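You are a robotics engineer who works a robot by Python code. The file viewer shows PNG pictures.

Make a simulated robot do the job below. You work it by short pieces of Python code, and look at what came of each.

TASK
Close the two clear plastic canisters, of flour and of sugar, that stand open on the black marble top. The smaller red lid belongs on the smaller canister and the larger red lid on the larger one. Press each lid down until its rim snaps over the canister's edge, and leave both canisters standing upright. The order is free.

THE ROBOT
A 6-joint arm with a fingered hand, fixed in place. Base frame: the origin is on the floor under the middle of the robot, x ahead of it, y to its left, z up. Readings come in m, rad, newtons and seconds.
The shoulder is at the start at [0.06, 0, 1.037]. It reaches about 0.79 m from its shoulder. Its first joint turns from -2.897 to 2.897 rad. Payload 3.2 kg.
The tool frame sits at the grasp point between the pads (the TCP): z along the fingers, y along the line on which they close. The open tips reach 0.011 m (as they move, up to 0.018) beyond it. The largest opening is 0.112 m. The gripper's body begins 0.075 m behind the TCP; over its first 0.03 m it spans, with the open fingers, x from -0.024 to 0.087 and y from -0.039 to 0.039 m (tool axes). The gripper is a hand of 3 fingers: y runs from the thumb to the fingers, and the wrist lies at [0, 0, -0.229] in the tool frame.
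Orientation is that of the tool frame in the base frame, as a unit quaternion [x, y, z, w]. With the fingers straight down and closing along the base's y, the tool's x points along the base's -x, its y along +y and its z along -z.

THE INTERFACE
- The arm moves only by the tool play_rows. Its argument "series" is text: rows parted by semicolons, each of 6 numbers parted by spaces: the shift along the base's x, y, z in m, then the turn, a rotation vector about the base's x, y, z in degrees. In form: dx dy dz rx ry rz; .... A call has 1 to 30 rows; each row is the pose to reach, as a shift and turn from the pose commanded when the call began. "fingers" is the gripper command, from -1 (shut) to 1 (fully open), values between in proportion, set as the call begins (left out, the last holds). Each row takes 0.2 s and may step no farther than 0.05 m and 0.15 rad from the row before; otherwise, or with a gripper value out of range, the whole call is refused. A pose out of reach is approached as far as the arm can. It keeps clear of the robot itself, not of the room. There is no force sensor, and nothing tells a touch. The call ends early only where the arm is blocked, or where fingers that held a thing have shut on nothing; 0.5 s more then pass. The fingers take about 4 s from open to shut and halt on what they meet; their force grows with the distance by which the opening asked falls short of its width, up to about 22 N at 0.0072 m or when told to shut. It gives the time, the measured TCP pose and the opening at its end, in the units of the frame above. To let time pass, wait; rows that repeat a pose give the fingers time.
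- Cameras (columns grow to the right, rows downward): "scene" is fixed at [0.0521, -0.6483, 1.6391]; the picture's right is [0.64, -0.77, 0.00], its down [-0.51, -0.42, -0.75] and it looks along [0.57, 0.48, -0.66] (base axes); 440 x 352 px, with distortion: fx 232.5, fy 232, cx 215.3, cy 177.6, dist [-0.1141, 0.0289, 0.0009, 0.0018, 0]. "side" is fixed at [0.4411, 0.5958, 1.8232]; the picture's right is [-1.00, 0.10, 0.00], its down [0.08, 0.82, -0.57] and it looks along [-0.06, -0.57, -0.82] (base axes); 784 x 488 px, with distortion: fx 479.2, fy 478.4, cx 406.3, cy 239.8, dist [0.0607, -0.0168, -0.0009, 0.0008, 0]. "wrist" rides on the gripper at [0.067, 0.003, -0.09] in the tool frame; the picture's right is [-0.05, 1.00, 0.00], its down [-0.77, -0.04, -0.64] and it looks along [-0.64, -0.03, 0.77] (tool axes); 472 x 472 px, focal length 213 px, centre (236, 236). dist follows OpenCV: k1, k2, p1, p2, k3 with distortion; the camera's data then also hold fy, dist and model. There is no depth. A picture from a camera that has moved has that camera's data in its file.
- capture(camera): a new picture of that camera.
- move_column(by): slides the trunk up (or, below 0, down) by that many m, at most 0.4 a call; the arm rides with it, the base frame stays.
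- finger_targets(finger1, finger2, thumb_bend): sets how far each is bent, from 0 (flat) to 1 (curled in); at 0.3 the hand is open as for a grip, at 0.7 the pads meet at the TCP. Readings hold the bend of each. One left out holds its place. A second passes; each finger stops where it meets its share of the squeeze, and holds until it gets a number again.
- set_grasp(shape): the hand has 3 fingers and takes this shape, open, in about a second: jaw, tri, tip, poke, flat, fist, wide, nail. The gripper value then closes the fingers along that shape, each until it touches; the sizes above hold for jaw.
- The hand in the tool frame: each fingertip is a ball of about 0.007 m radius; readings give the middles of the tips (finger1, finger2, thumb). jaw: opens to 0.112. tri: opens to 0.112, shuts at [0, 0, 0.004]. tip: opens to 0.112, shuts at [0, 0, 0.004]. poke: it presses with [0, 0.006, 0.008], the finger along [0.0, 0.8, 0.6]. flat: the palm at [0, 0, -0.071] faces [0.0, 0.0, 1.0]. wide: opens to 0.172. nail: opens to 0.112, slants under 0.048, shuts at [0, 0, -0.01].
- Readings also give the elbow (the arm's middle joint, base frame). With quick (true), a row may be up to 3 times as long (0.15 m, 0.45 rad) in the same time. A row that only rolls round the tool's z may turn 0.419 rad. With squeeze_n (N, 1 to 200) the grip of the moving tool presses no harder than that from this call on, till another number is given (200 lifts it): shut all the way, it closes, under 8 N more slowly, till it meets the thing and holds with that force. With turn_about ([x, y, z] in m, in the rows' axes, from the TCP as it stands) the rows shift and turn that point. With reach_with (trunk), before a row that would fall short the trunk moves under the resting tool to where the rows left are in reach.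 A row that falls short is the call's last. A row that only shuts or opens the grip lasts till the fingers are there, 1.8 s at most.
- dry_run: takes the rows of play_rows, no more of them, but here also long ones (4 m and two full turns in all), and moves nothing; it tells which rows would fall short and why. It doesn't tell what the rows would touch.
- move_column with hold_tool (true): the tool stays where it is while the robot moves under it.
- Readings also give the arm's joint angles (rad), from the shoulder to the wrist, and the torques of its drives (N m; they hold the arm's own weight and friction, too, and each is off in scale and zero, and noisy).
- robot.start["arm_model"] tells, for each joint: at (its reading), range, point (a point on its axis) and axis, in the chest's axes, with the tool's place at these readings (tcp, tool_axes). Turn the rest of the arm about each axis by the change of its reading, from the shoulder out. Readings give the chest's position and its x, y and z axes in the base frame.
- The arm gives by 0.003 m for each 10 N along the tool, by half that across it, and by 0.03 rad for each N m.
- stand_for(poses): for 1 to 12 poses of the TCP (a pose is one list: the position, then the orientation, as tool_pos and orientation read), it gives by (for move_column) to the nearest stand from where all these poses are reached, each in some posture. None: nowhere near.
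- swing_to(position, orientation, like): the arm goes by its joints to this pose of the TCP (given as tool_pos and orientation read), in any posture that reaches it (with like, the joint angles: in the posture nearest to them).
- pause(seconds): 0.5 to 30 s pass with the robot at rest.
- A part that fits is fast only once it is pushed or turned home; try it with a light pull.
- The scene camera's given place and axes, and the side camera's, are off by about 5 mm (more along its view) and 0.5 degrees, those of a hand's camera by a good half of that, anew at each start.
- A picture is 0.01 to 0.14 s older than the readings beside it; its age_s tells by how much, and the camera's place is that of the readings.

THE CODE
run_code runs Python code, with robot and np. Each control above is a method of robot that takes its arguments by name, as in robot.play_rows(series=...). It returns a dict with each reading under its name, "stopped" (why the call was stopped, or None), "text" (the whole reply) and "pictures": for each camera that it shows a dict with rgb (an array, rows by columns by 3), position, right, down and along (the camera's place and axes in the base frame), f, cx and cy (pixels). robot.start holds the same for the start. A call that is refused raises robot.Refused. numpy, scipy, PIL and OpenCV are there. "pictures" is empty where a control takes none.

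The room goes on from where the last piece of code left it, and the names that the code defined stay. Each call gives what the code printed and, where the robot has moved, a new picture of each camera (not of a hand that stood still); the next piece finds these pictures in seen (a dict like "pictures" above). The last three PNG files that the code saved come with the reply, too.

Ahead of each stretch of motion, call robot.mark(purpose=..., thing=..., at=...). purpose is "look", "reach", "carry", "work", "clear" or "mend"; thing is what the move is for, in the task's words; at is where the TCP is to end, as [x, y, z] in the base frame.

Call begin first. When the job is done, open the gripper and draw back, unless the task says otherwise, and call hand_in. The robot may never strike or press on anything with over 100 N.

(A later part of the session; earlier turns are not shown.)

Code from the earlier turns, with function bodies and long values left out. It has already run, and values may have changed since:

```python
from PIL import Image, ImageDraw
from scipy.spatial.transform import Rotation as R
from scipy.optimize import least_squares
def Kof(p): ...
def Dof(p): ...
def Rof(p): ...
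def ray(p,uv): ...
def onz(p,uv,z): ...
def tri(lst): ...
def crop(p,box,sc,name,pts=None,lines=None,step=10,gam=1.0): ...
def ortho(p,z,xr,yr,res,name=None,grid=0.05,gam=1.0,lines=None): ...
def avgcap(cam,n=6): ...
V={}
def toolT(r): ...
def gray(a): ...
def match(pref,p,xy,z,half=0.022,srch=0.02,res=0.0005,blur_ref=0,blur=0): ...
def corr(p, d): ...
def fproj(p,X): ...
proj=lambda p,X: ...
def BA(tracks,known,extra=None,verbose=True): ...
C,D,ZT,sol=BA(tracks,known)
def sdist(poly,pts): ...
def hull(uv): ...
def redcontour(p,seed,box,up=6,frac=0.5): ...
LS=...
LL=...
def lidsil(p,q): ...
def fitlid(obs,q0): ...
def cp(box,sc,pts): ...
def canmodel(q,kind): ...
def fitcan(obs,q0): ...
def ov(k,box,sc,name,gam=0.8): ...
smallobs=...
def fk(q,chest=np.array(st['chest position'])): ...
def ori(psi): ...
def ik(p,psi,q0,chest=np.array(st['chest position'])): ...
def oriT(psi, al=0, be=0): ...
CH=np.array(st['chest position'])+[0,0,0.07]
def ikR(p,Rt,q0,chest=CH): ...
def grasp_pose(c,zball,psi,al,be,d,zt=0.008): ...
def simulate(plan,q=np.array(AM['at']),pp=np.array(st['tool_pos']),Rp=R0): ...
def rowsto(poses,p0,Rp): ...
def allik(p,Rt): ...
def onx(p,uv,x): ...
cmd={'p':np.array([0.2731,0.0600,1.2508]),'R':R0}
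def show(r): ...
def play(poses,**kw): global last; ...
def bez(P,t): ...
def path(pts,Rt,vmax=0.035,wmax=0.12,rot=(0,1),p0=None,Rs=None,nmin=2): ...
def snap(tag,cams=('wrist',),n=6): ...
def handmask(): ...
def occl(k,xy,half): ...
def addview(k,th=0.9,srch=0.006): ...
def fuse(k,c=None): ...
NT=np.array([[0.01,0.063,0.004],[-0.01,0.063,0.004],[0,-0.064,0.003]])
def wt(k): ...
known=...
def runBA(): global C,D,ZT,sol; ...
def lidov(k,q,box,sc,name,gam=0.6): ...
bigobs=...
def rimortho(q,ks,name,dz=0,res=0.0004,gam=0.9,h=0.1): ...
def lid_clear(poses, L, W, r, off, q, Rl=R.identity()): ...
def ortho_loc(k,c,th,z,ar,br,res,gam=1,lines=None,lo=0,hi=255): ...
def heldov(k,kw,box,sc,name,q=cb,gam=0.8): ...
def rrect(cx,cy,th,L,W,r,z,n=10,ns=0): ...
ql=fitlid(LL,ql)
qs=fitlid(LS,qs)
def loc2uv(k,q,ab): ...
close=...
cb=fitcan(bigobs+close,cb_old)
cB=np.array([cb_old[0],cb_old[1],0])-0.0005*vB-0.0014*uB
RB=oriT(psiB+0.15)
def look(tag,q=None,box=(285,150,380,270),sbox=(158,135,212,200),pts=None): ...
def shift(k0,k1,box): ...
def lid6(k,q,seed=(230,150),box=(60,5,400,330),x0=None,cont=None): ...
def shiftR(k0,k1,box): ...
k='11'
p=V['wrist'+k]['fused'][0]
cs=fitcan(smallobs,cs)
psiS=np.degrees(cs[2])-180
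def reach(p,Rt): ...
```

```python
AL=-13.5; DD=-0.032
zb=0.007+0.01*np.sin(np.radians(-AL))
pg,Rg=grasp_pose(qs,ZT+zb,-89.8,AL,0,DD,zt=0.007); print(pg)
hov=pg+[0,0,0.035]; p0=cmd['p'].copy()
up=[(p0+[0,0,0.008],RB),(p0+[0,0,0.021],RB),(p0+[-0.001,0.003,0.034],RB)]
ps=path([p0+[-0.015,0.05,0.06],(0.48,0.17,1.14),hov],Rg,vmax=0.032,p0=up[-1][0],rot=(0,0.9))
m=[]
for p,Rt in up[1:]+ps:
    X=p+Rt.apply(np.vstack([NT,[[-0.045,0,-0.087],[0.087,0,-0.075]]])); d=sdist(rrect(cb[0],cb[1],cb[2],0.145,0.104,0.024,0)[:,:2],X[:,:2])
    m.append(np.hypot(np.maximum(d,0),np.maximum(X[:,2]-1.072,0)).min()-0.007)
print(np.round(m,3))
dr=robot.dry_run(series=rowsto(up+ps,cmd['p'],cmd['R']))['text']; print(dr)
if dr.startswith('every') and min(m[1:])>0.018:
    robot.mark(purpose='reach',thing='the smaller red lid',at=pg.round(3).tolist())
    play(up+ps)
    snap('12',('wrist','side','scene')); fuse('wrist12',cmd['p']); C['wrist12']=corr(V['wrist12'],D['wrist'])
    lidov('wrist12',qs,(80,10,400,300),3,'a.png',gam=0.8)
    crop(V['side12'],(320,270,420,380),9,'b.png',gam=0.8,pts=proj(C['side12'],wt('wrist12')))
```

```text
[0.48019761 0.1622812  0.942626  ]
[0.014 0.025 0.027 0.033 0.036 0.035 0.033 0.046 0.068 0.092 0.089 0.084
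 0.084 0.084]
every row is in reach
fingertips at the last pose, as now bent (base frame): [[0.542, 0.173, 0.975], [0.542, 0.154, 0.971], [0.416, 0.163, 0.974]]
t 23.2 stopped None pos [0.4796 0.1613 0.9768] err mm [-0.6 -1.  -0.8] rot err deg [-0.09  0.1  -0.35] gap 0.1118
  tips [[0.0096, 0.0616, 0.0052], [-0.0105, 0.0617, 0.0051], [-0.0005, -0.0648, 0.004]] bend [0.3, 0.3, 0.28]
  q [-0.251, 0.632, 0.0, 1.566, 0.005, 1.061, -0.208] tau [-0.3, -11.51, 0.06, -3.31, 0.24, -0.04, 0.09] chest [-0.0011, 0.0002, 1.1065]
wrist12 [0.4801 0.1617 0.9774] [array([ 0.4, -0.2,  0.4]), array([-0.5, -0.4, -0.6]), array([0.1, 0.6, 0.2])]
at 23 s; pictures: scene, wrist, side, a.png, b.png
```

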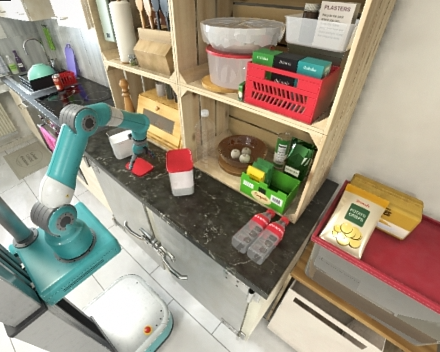

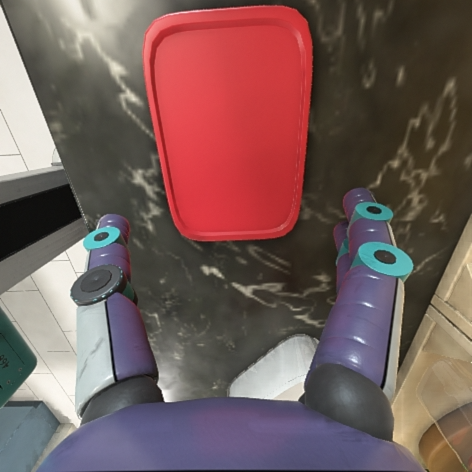

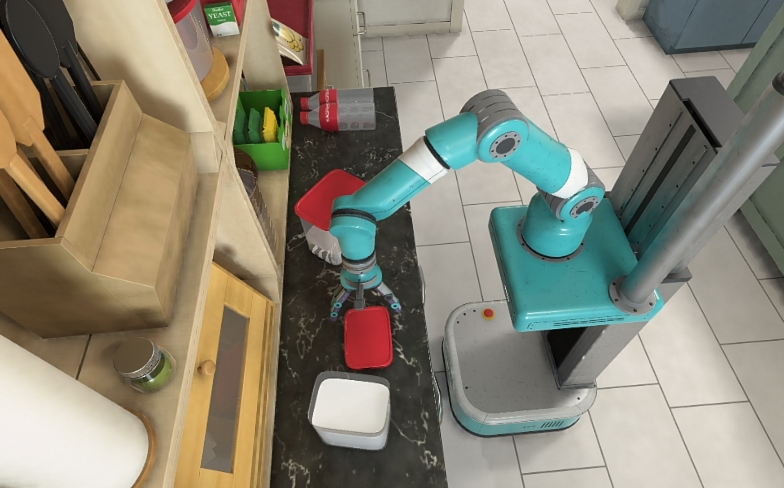

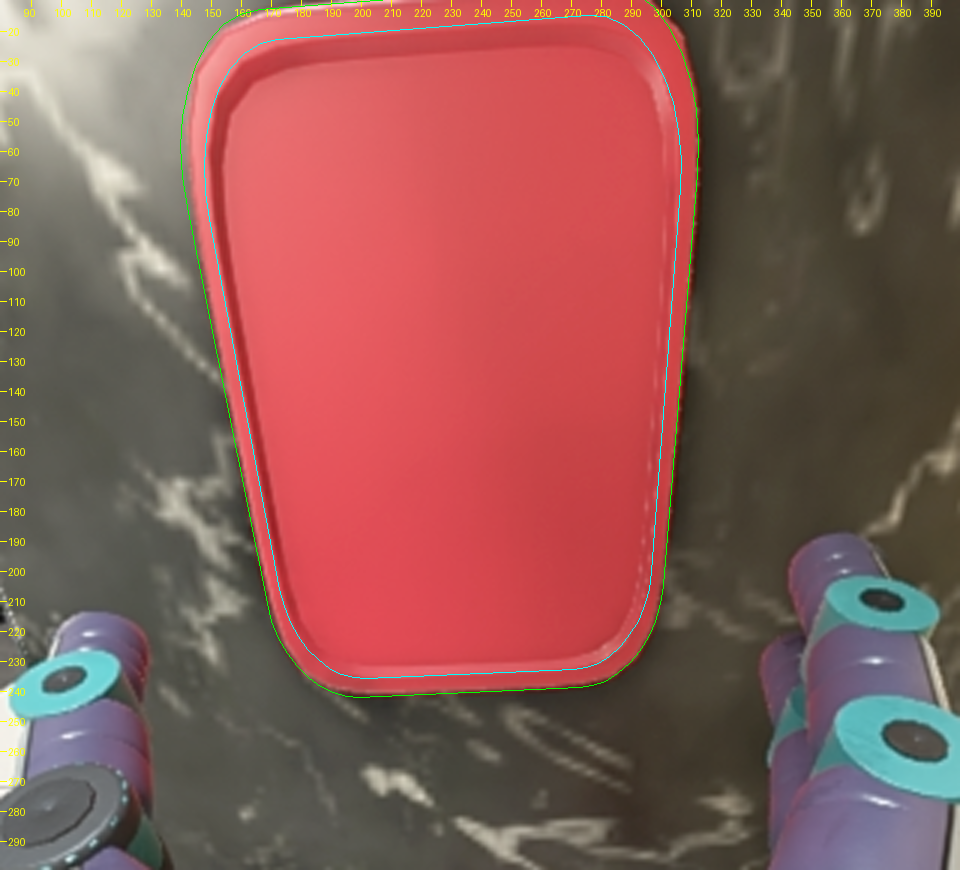

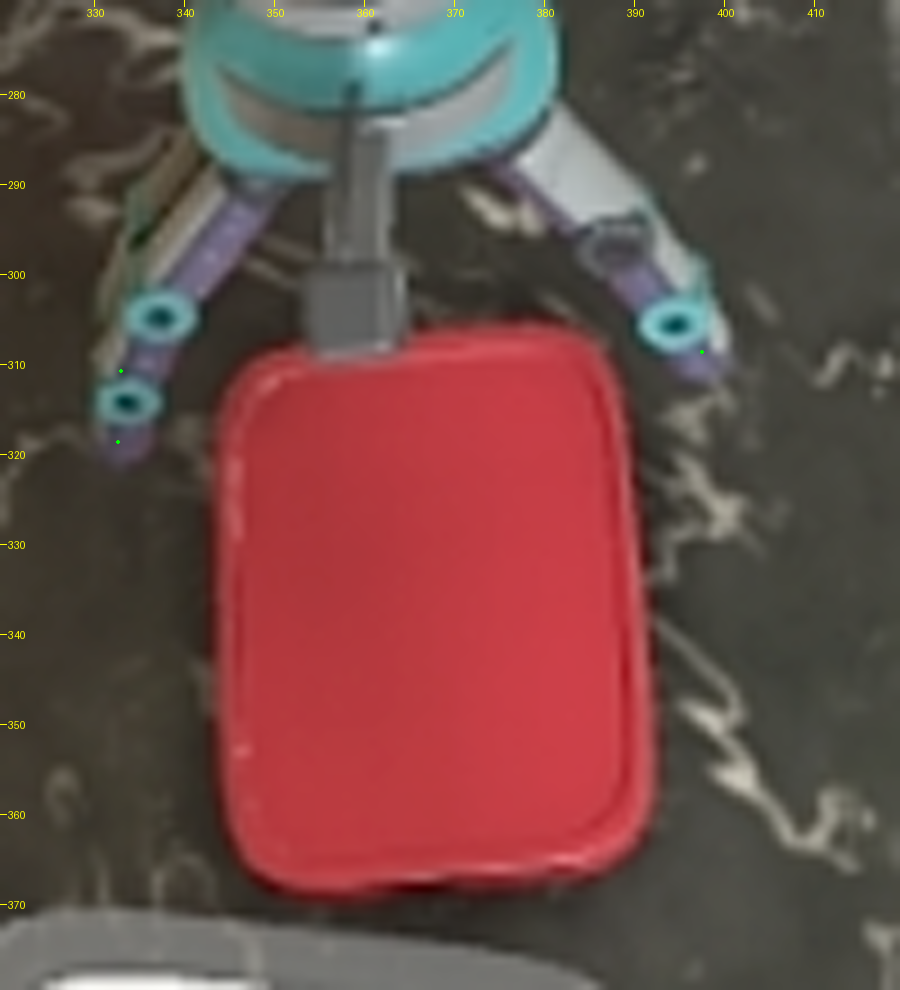

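```python
addview('wrist12',th=0.85)
t12=wt('wrist12'); known+=[('side0',t12[0],(333.2,317.7),.6),('side0',t12[2],(397.3,308.5),.6)]
runBA()
LS['wrist12']=redcontour(V['wrist12'],(230,150),(130,0,325,250),up=3,frac=0.4)[::3]
qs=fitlid(LS,qs); ql2=fitlid(LL,ql); cs=fitcan(smallobs,cs); cb2=fitcan(bigobs+close,cb); fitcan(bigobs,cb)
ims=[ortho_loc(k,cs,cs[2],ZT+cs[6],(-0.085,0.085),(-0.065,0.065),0.00025,lines=[(rrect(*cs[:6],0,ns=12),'lime')],hi=255,gam=0.7) for k in ('side0','wrist0','scene0')]
Image.fromarray(np.hstack([np.array(i) for i in ims])).save('a.png')
```

```text
wrist12 15 [-0.1  1. ] [0.2 0.3]
side [ 0.33 -0.17  0.17] [ 3.5  1.4 -3.6] sd [0.06 0.07 0.07] [1.2 1.1 1.3]
scene [-0.54 -0.2  -0.31] [ 2.8 -3.3  2.9] sd [0.08 0.09 0.07] [1.6 1.4 1.4]
wrist [-0.05 -0.01  0.09] [ 2.7 -0.7  2.3] sd [0.08 0.09 0.07] [0.5 0.5 0.6]
ztop 0.9261941705969511 0.0006594997695188251 xy sd [0.00064002 0.00064354] rms 0.2638035112943134
wrist0 [-0.1 -1.3]
wrist0 [-0.1 -0.6]
wrist0 [-2.4  0.1]
side0 [-0.  -0.4]
side0 [-0.4 -0.1]
side0 [0.6 0.1]
scene0 [0.  0.1]
scene0 [0.1 0.3]
scene0 [ 0.9 -0.3]
side0 [ 0.2 -0.2]
side0 [-0.1 -0.2]
side0 [-0.2  0.2]
side0 [ 0.  -0.2]
side0 [-0.4  0.6]
side0 [ 0.2 -0.2]
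[0.4807 0.1961 1.5711 0.1268 0.0918 0.0215 0.0104] 90.01459794699056 rms 0.4685515184991916 {'side0': np.float64(0.1), 'scene0': np.float64(-0.26), 'wrist0': np.float64(-0.06), 'wrist1': np.float64(0.06), 'wrist12': np.float64(-0.08)}
[ 0.4809 -0.3142  1.5712  0.144   0.1035  0.0243  0.0087] 90.02226875547157 rms 0.6015139854768067 {'side0': np.float64(-0.13), 'scene0': np.float64(-0.17), 'wrist0': np.float64(-0.14), 'wrist2': np.float64(0.23), 'wrist1': np.float64(0.21), 'wrist3': np.float64(-0.28)}
[ 0.5081  0.3583 -0.2165  0.1225  0.0888  0.0205  0.1316  0.9527] -12.402676307934547 rms 0.5403942417177907
[ 0.5306 -0.0544  0.8796  0.137   0.0998  0.0224  0.1416  0.9427] 50.397082233904 rms 0.6068594660911685
[ 0.5319 -0.0539  0.8755  0.1395  0.1006  0.0222  0.1413  0.9422] 50.163089582903574 rms 0.44777591571223774
at 23 s; pictures: a.png
```

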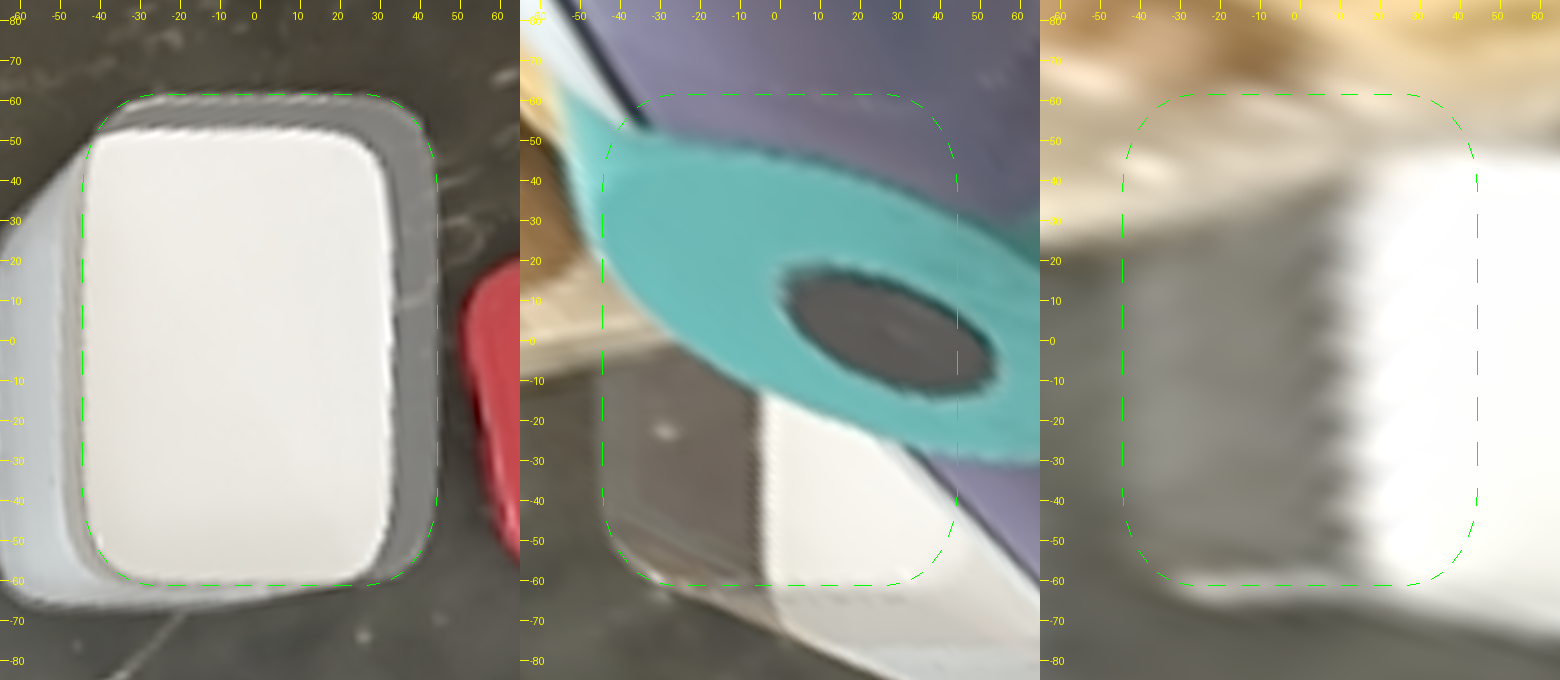

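```python
pg,Rg=grasp_pose(qs,0.9256+zb,-89.8,AL,0,DD,zt=0.0065); pg=pg+[0.0003,0,0]; print(pg)
play(path([pg+[0,0,0.015],pg],Rg,vmax=0.013),fingers=0.8)
snap('13',('wrist','side')); fuse('wrist13',cmd['p']); C['wrist13']=corr(V['wrist13'],D['wrist'])
p,Rf=V['wrist13']['fused']; print('tips',np.round(p+Rf.apply(last['fingertips'])-[qs[0],qs[1],ZT],4))
lidov('wrist13',qs,(60,0,420,320),3,'a.png',gam=0.8)
```

```text
[0.48114491 0.1625607  0.94125486]
t 24.8 stopped None pos [0.4806 0.163  0.9416] err mm [-0.5  0.4  0.3] rot err deg [ 0.07  0.1  -0.35] gap 0.0986
  tips [[0.01, 0.0565, 0.0053], [-0.01, 0.0583, 0.0042], [-0.0005, -0.0605, 0.0018]] bend [0.34, 0.34, 0.35]
  q [-0.253, 0.702, 0.0, 1.59, 0.061, 0.953, -0.209] tau [-0.07, -11.89, 0.13, -3.13, 0.24, -0.04, 0.08] chest [-0.0012, 0.0001, 1.1064]
wrist13 [0.4808 0.1629 0.9419] [array([-0.2,  0.3,  1. ]), array([-0.2,  0.1, -0.3]), array([ 0.4, -0.4, -0.6])]
tips [[ 0.0566 -0.0223  0.0128]
 [ 0.0583 -0.042   0.0092]
 [-0.0605 -0.0331  0.0139]]
at 25 s; pictures: scene, wrist, side, a.png
```

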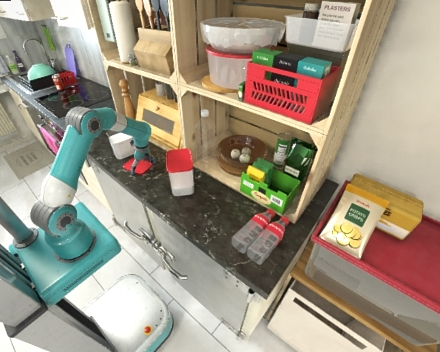

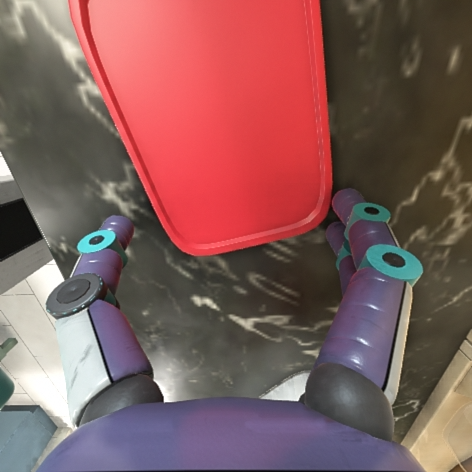

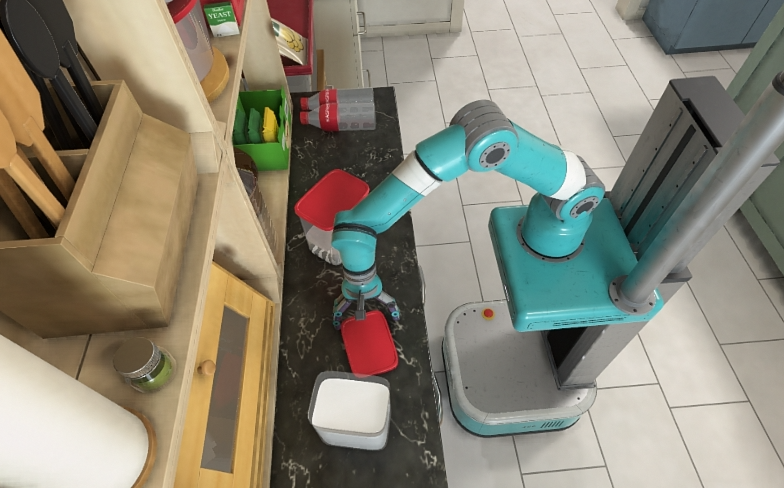

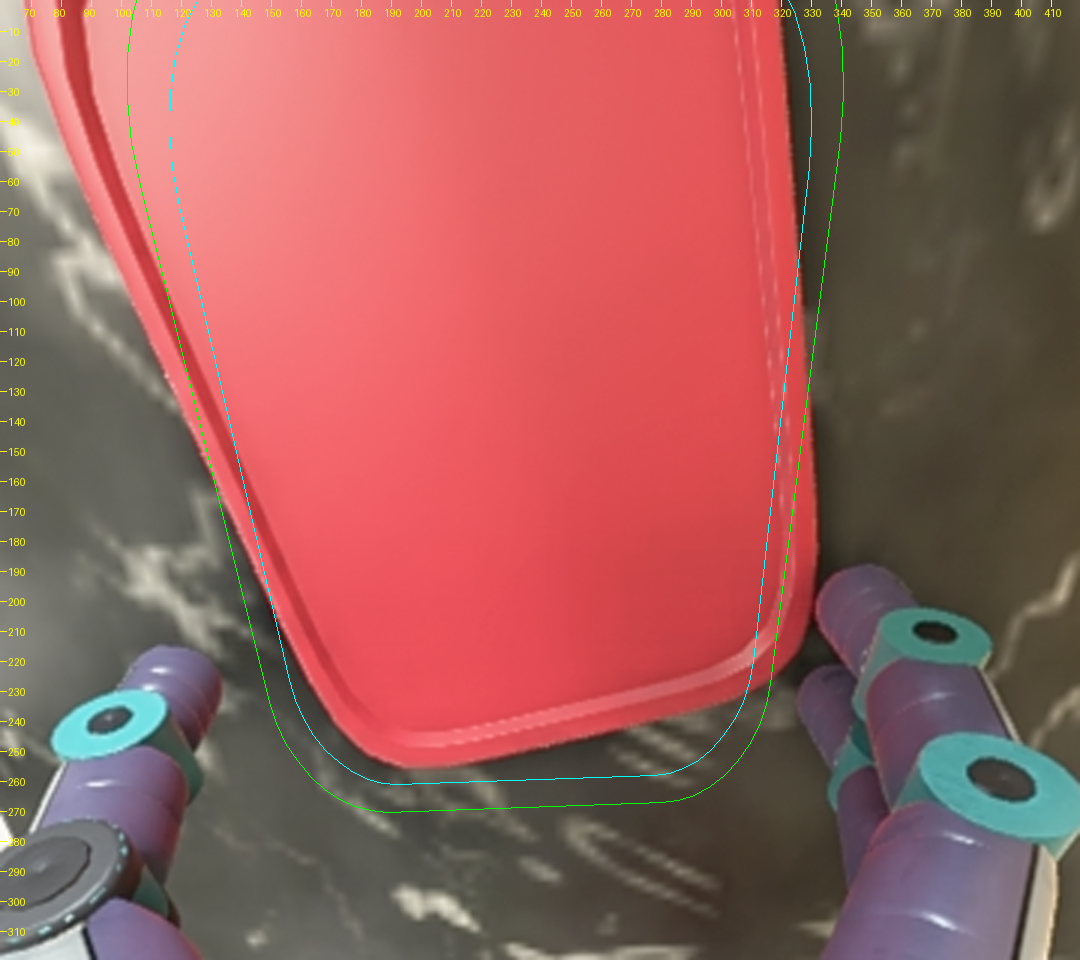

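```python
print(last['text'])
snap('14',('wrist','side','scene')); fuse('wrist14',cmd['p']); C['wrist14']=corr(V['wrist14'],D['wrist'])
print('diff',np.abs(V['wrist14']['rgbf']-V['wrist13']['rgbf']).mean())
print(last['pictures'].keys())
if 'wrist' in last['pictures']:
    Image.fromarray(np.hstack([last['pictures']['wrist']['rgb'],V['wrist14']['rgb']])).resize((1652,826),Image.BICUBIC).save('a.png')
def lid3(k,q,seed=(230,120),box=(0,0,420,300)):
    c=redcontour(V[k],seed,box,up=3,frac=0.4)[::3]
    c=c[(c[:,0]>box[0]+2)&(c[:,0]<box[2]-3)&(c[:,1]>box[1]+2)&(c[:,1]<box[3]-3)]
    s=least_squares(lambda x:sdist(lidsil(C[k],np.r_[x,q[3:]]),c),q[:3],loss='soft_l1',x_scale=[1,1,10])
    print(np.round(s.x[:2],4),np.degrees(s.x[2]),np.median(np.abs(s.fun)),s.fun.mean()); return np.r_[s.x,q[3:]]
qs2=lid3('wrist14',qs)
lid6('wrist14',qs,seed=(230,120),box=(0,0,420,300),x0=[*qs2[:2],ZT,0,0,qs2[2]])
lidov('side14',qs2,(315,280,425,390),9,'b.png',gam=0.8)
print('small can',shift('side0','side14',(305,385,395,455)))
crop(V['scene14'],(105,115,175,185),14,'c.png')
```

```text
time: 24.8
tool_pos: [0.4806, 0.163, 0.9416]
orientation: [0.703, 0.701, 0.083, -0.084]
finger_gap: 0.0986
shape: jaw
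bend: [0.34, 0.34, 0.35]
fingertips: [[0.01, 0.0565, 0.0053], [-0.01, 0.0583, 0.0042], [-0.0005, -0.0605, 0.0018]]
joint angles: [-0.253, 0.702, 0.0, 1.59, 0.061, 0.953, -0.209]
joint torques: [-0.07, -11.89, 0.13, -3.13, 0.24, -0.04, 0.08]
elbow: [0.2702, 0.0551, 1.3097]
joints allow a turn about the tool's z of: [3.142, -2.793]
trunk travel left (down, up): [-0.59, 0.0]
chest position: [-0.0012, 0.0001, 1.1064]
chest axes: [[1.0, 0.0, 0.0001], [0.0, 1.0, 0.0], [-0.0001, 0.0, 1.0]]
wrist14 [0.4808 0.1629 0.9419] [array([-0.2,  0.3,  1. ]), array([-0.2,  0.1, -0.3]), array([ 0.4, -0.4, -0.6])]
diff 1.8143071814453064
dict_keys([])
[0.4788 0.2101] 102.09682395356509 0.32899131502489504 -0.26392328095036016
wrist14 lid underside [0.479  0.21   0.9258] rpy [  0.94   0.27 102.26] in tool [42.01 -1.89 26.71] med 0.24
small can (array([0.03, 0.  ]), 1.0)
at 25 s; pictures: b.png, c.png
```

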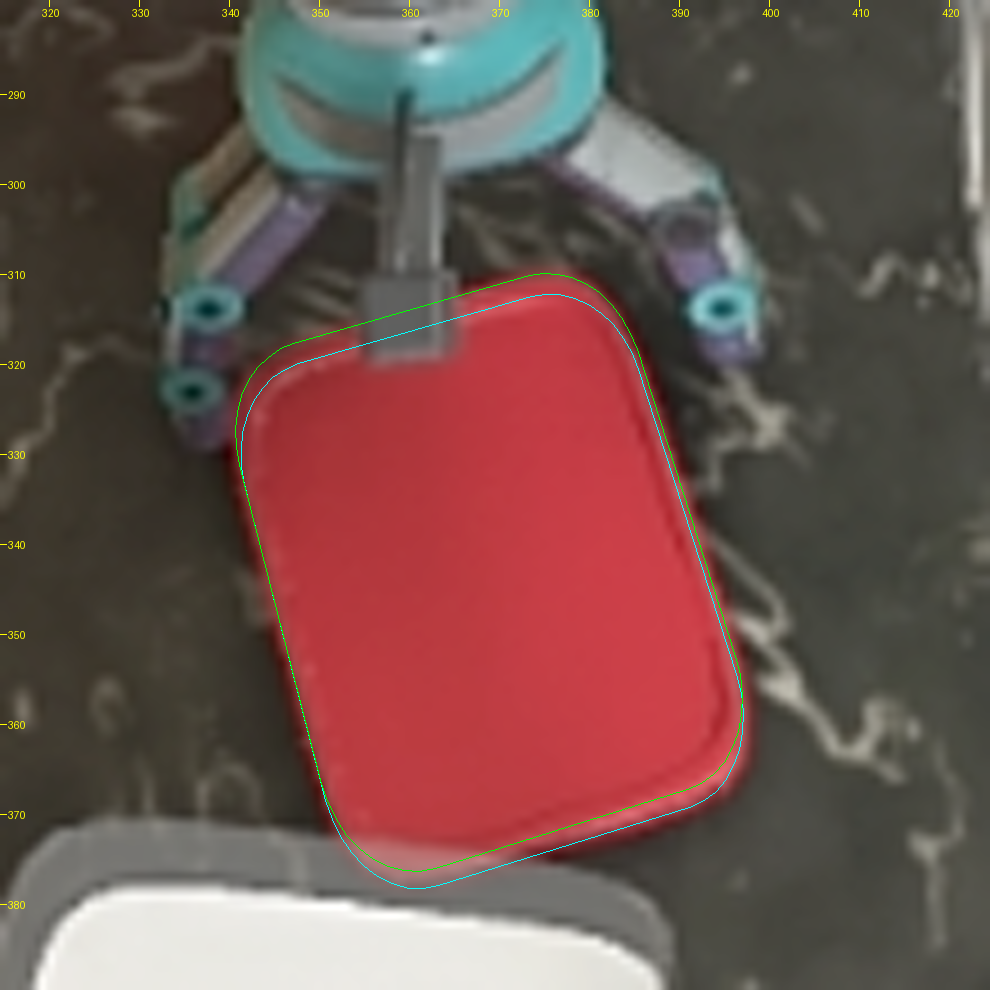

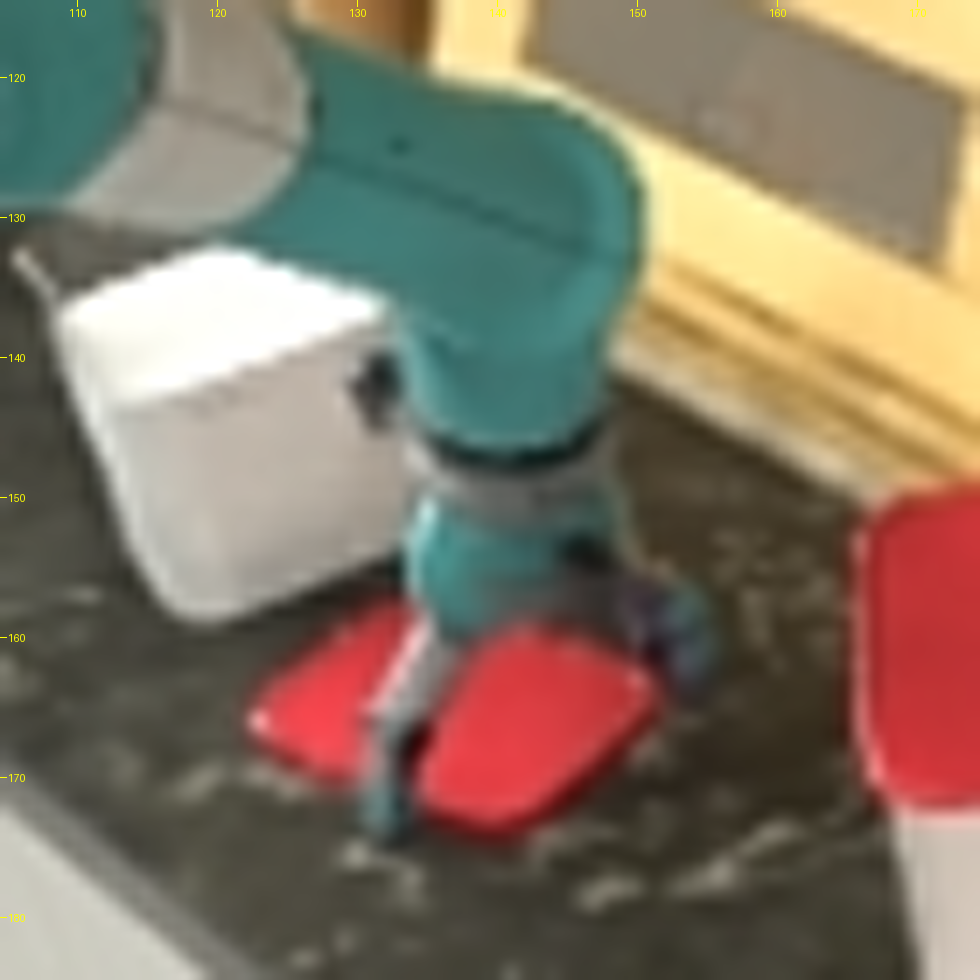

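```python
psiG=np.degrees(qs2[2])-180+0.25
DD=-0.031
pg,Rg=grasp_pose(qs2,0.9258+zb,psiG,AL,0.2,DD,zt=0.005); pg=pg+Rg.apply([0,0.001,0]); print(pg)
ps=path([(cmd['p']+pg)/2+[0,0,0.004],pg],Rg,vmax=0.008,wmax=0.07)
OT=np.array([[0.01,0.062,0.005],[-0.01,0.062,0.005],[0,-0.064,0.004]])
for p,Rt in [(cmd['p'],cmd['R'])]+ps:
    X=p+Rt.apply(OT); print(np.round(sdist(rrect(*qs2[:6],0)[:,:2],X[:,:2])-0.007,4),np.round(X[:,2]-ZT,4))
robot.mark(purpose='mend',thing='the smaller red lid, which slid',at=pg.round(3).tolist())
play([(cmd['p'],cmd['R'])]+ps,fingers=1)
snap('15',('wrist','side')); fuse('wrist15',cmd['p']); C['wrist15']=corr(V['wrist15'],D['wrist'])
qs3=lid3('wrist15',qs2)
def tipsrel(k,q):
    p,Rf=V[k]['fused']; print('tips in lid frame',np.round(R.from_euler('z',-q[2]).apply(p+Rf.apply(last['fingertips'])-[q[0],q[1],ZT]),4))
tipsrel('wrist15',qs3)
lidov('wrist15',qs3,(60,0,420,320),3,'a.png',gam=0.8)
```

```text
[0.48664355 0.17887992 0.93999976]
[0.0037 0.0089 0.0172] [0.0125 0.0079 0.0112]
[0.0041 0.0082 0.0165] [0.0132 0.0086 0.0118]
[0.0055 0.0074 0.015 ] [0.014  0.0093 0.0125]
[0.0077 0.0079 0.0128] [0.0137 0.009  0.012 ]
[0.0094 0.0093 0.011 ] [0.0124 0.0078 0.0107]
[0.0102 0.0104 0.01  ] [0.0115 0.0068 0.0097]
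t 26.9 stopped None pos [0.4864 0.1799 0.9409] err mm [-0.2  1.   0.9] rot err deg [ 0.22 -0.23 -0.23] gap 0.1111
  tips [[0.0101, 0.0631, 0.0048], [-0.0098, 0.0636, 0.0043], [0.0006, -0.0644, 0.0029]] bend [0.3, 0.3, 0.3]
  q [-0.281, 0.761, 0.0, 1.48, 0.019, 1.054, -0.405] tau [-0.34, -12.26, 0.1, -3.24, 0.23, -0.01, 0.1] chest [-0.0011, 0.0002, 1.1065]
wrist15 [0.4867 0.1794 0.9411] [array([ 0.3, -0.1,  1.3]), array([-0.3,  0.5, -0.2]), array([-0. , -0.5, -1.1])]
[0.4794 0.2099] 102.2756428276846 0.5216713629335419 0.3547094723814914
tips in lid frame [[-0.0207 -0.0638  0.0131]
 [-0.0402 -0.0643  0.0089]
 [-0.03    0.0637  0.0118]]
at 27 s; pictures: scene, wrist, side, a.png
```

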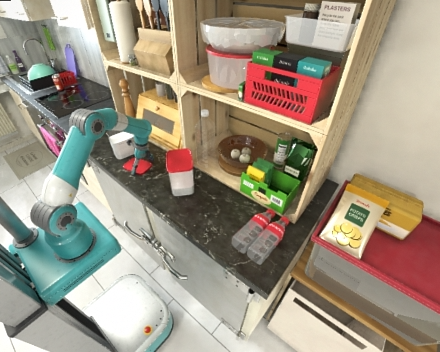

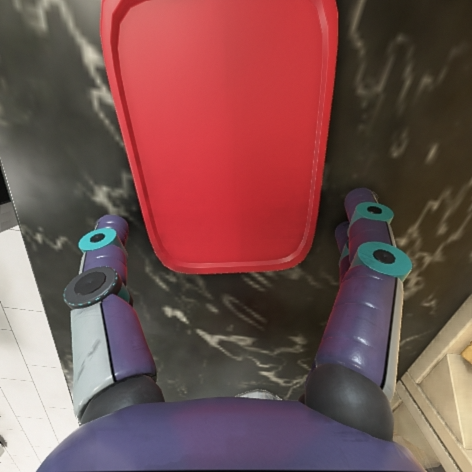

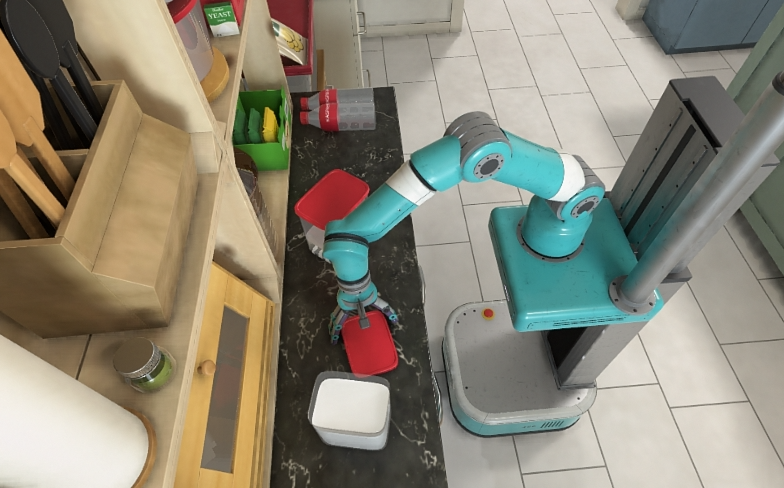

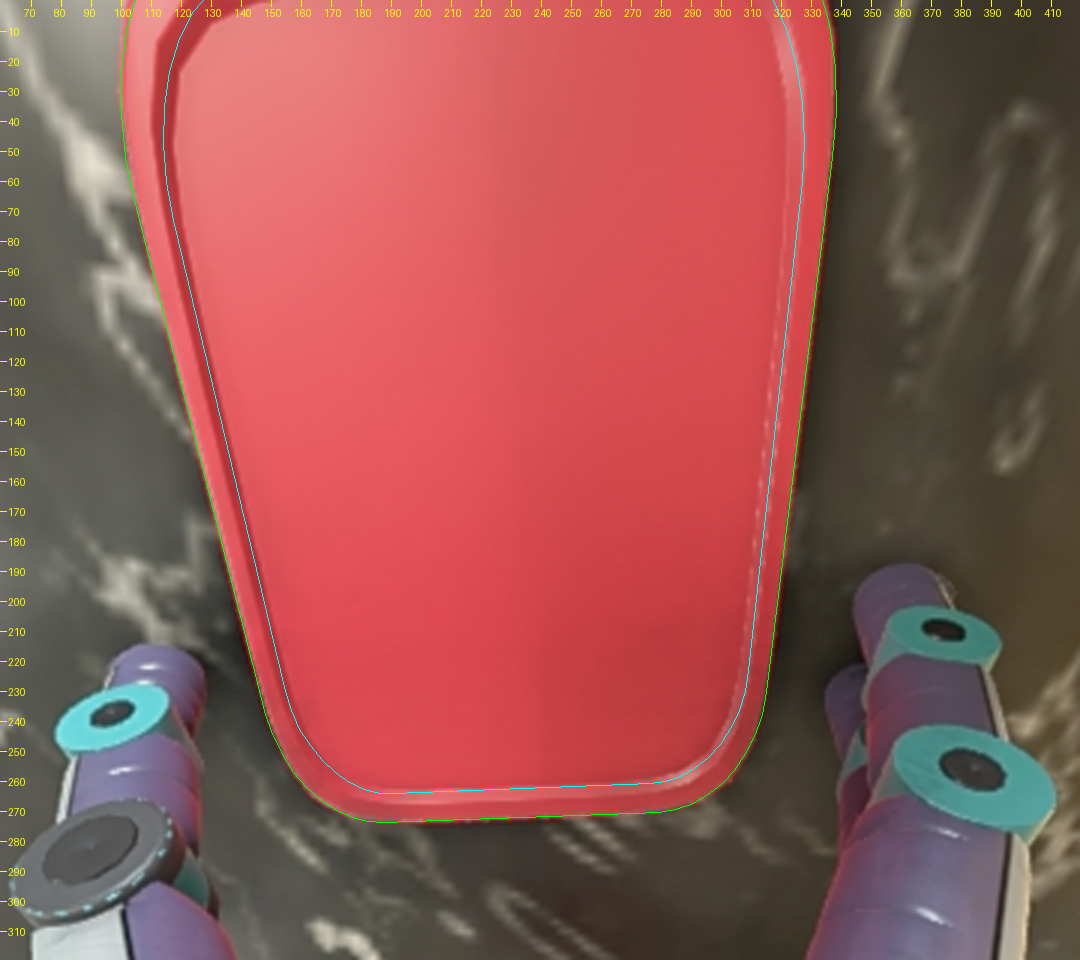

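```python
robot.mark(purpose='reach',thing='the smaller red lid',at=(pg-[0,0,0.0025]).round(3).tolist())
Rg=oriT(psiG+0.1,AL,0.7); pg2=pg+[0,0,-0.0025]
play([((pg+pg2)/2,oriT(psiG,AL,0.45)),(pg2,Rg)])
play([(pg2,Rg)],fingers=-1,squeeze_n=7)
snap('16',('wrist','side')); fuse('wrist16'); C['wrist16']=corr(V['wrist16'],D['wrist'])
qs4=lid3('wrist16',qs3); tipsrel('wrist16',qs4)
lid6('wrist16',qs,seed=(230,120),box=(0,0,420,300),x0=[*qs4[:2],ZT,0,0,qs4[2]])
lidov('wrist16',qs3,(60,0,420,320),3,'a.png',gam=0.8)
crop(V['side16'],(315,280,425,390),9,'b.png',gam=0.8)
```

```text
t 27.6 stopped None pos [0.487  0.1792 0.937 ] err mm [ 0.4  0.3 -0.5] rot err deg [ 0.12  0.27 -0.4 ] gap 0.1111
  tips [[0.0101, 0.0631, 0.0048], [-0.0098, 0.0636, 0.0043], [0.0006, -0.0644, 0.0029]] bend [0.3, 0.3, 0.3]
  q [-0.281, 0.764, 0.0, 1.482, 0.024, 1.047, -0.405] tau [-0.25, -11.99, 0.02, -3.22, 0.21, -0.01, 0.07] chest [-0.0011, 0.0002, 1.1065]
t 29.5 stopped None pos [0.4862 0.1773 0.938 ] err mm [-0.4 -1.6  0.5] rot err deg [ 0.09 -0.2   0.04] gap 0.0871
  tips [[0.0093, 0.0504, 0.0047], [-0.01, 0.0494, 0.0039], [-0.0002, -0.0529, 0.0038]] bend [0.39, 0.4, 0.38]
  q [-0.281, 0.759, 0.0, 1.489, 0.026, 1.037, -0.41] tau [-0.26, -11.06, 0.09, -2.61, 0.14, 0.0, 0.08] chest [-0.0014, 0.0001, 1.1065]
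wrist16 [0.4864 0.1782 0.9388] [array([0.2, 0.9, 0.8]), array([-0.2, -0.9, -0.8])]
[0.4789 0.2098] 102.63665221158006 0.3333269600766049 -0.5382362380194652
tips in lid frame [[-0.0225 -0.0509  0.0109]
 [-0.0415 -0.0499  0.0072]
 [-0.0317  0.0524  0.0081]]
wrist16 lid underside [0.479  0.2096 0.9258] rpy [ 3.7000e-01 -2.0000e-02  1.0268e+02] in tool [28.37 -0.69 20.21] med 0.38
at 30 s; pictures: scene, wrist, side, a.png, b.png
```

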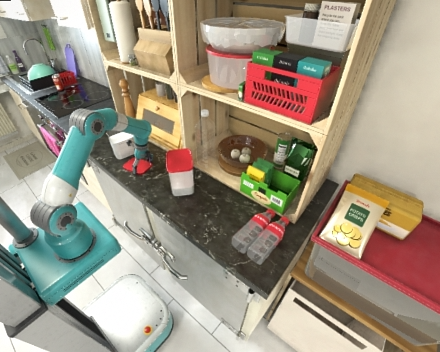

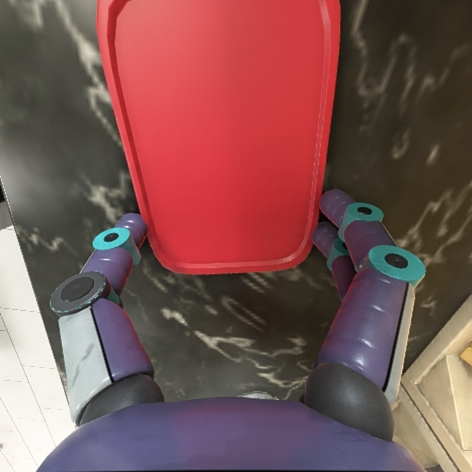

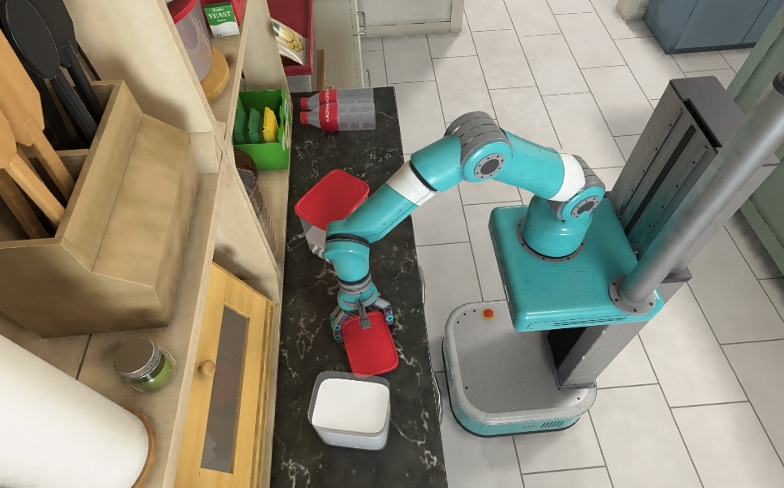

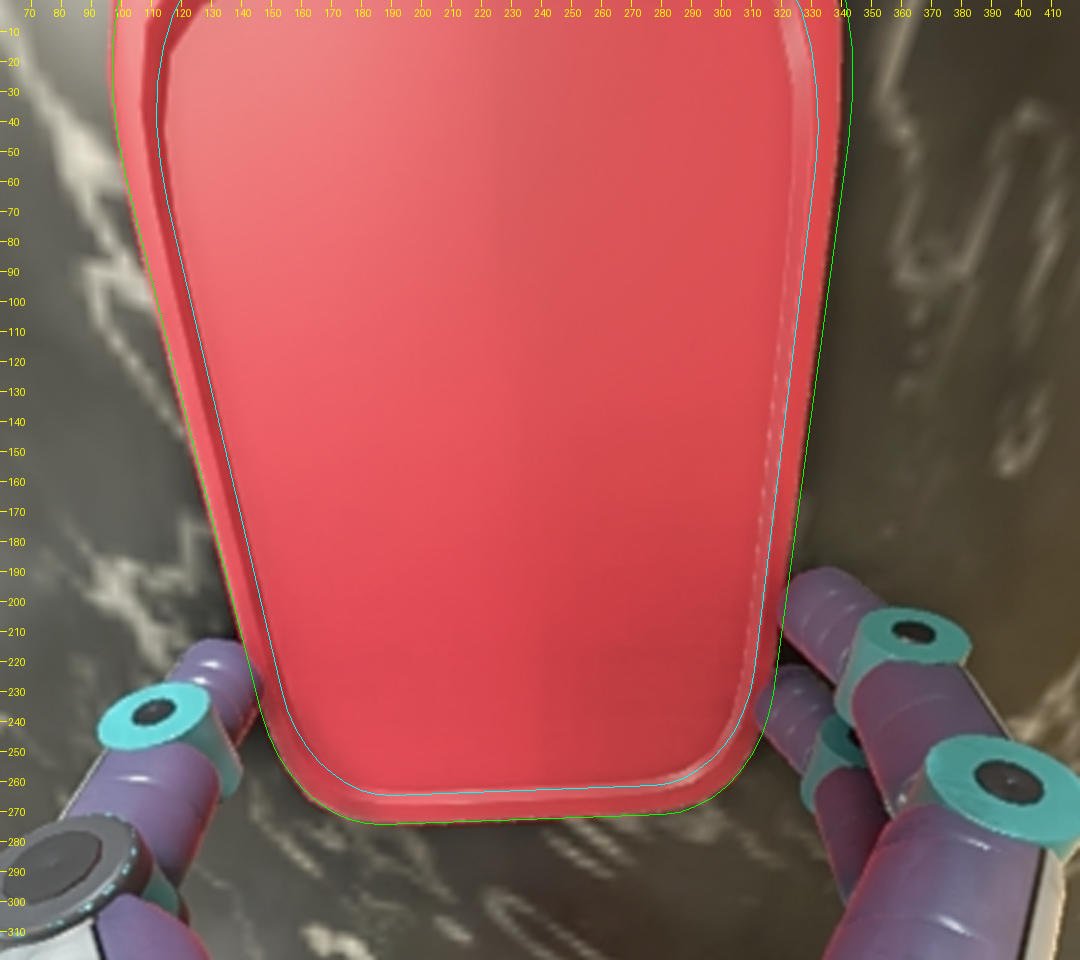

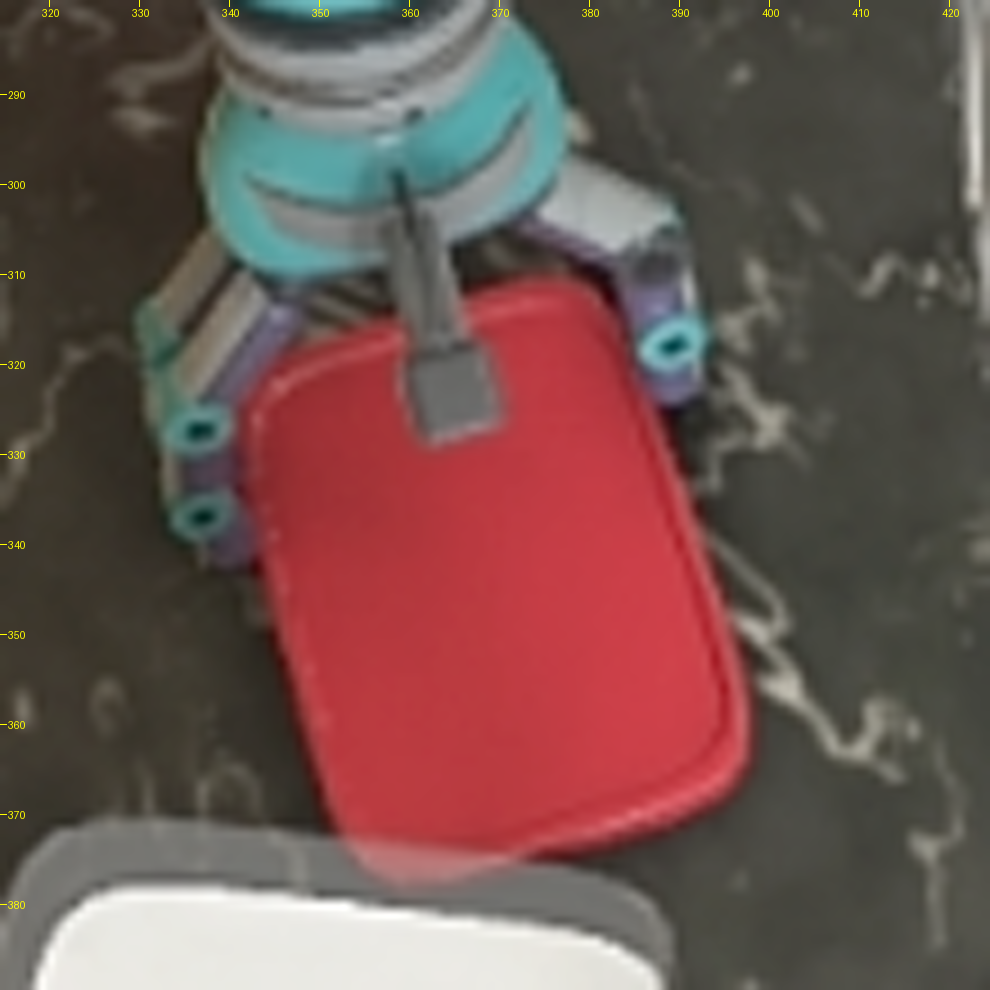

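```python
robot.mark(purpose='carry',thing='the smaller red lid onto the smaller canister',at=[0.477,0.365,1.067])
play([(pg2+[0,0,z],Rg) for z in (0.004,0.012,0.024,0.035)])
snap('17',('wrist','side')); fuse('wrist17',cmd['p']); C['wrist17']=corr(V['wrist17'],D['wrist'])
x17=lid6('wrist17',qs,seed=(230,120),box=(0,0,420,300),x0=[*qs4[:2],ZT+0.035,0,0,qs4[2]])
c16=redcontour(V['wrist16'],(230,120),(0,0,420,300),up=3,frac=0.4)[::4]
crop(V['wrist17'],(60,0,420,320),3,'a.png',pts=c16,step=20)
```

```text
t 30.7 stopped stopped in row 4: the held thing left the tool; the commanded pose is now the measured one pos [0.4864 0.1785 0.9727] err mm [-0.2 -0.4  0.2] rot err deg [0.05 0.12 0.07] gap 0.0704
  tips [[0.0098, 0.0401, 0.0052], [-0.0099, 0.0388, 0.005], [-0.0001, -0.0443, 0.0043]] bend [0.46, 0.47, 0.44]
  q [-0.281, 0.702, 0.0, 1.454, -0.028, 1.147, -0.41] tau [-0.24, -11.28, 0.13, -3.88, 0.15, 0.13, 0.04] chest [-0.0011, 0.0002, 1.1065]
time: 30.7
tool_pos: [0.4864, 0.1785, 0.9727]
orientation: [0.621, 0.775, 0.078, -0.089]
finger_gap: 0.0704
shape: jaw
bend: [0.46, 0.47, 0.44]
fingertips: [[0.0098, 0.0401, 0.0052], [-0.0099, 0.0388, 0.005], [-0.0001, -0.0443, 0.0043]]
joint angles: [-0.281, 0.702, 0.0, 1.454, -0.028, 1.147, -0.41]
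joint torques: [-0.24, -11.28, 0.13, -3.88, 0.15, 0.13, 0.04]
elbow: [0.2663, 0.0571, 1.3103]
joints allow a turn about the tool's z of: [3.316, -2.618]
trunk travel left (down, up): [-0.59, 0.0]
chest position: [-0.0011, 0.0002, 1.1065]
chest axes: [[1.0, 0.0, 0.0], [0.0, 1.0, -0.0001], [0.0, 0.0001, 1.0]]
stopped in row 4: the held thing left the tool; the commanded pose is now the measured one
wrist17 [0.4865 0.1789 0.9731] [array([-0. ,  0.3,  1.1]), array([-0.1, -0.4, -0.4]), array([ 0.1,  0. , -0.6])]
wrist17 lid underside [0.4829 0.2313 0.9266] rpy [ 1.12  0.56 95.5 ] in tool [39.57  7.27 57.55] med 0.27
at 31 s; pictures: scene, wrist, side, a.png
```

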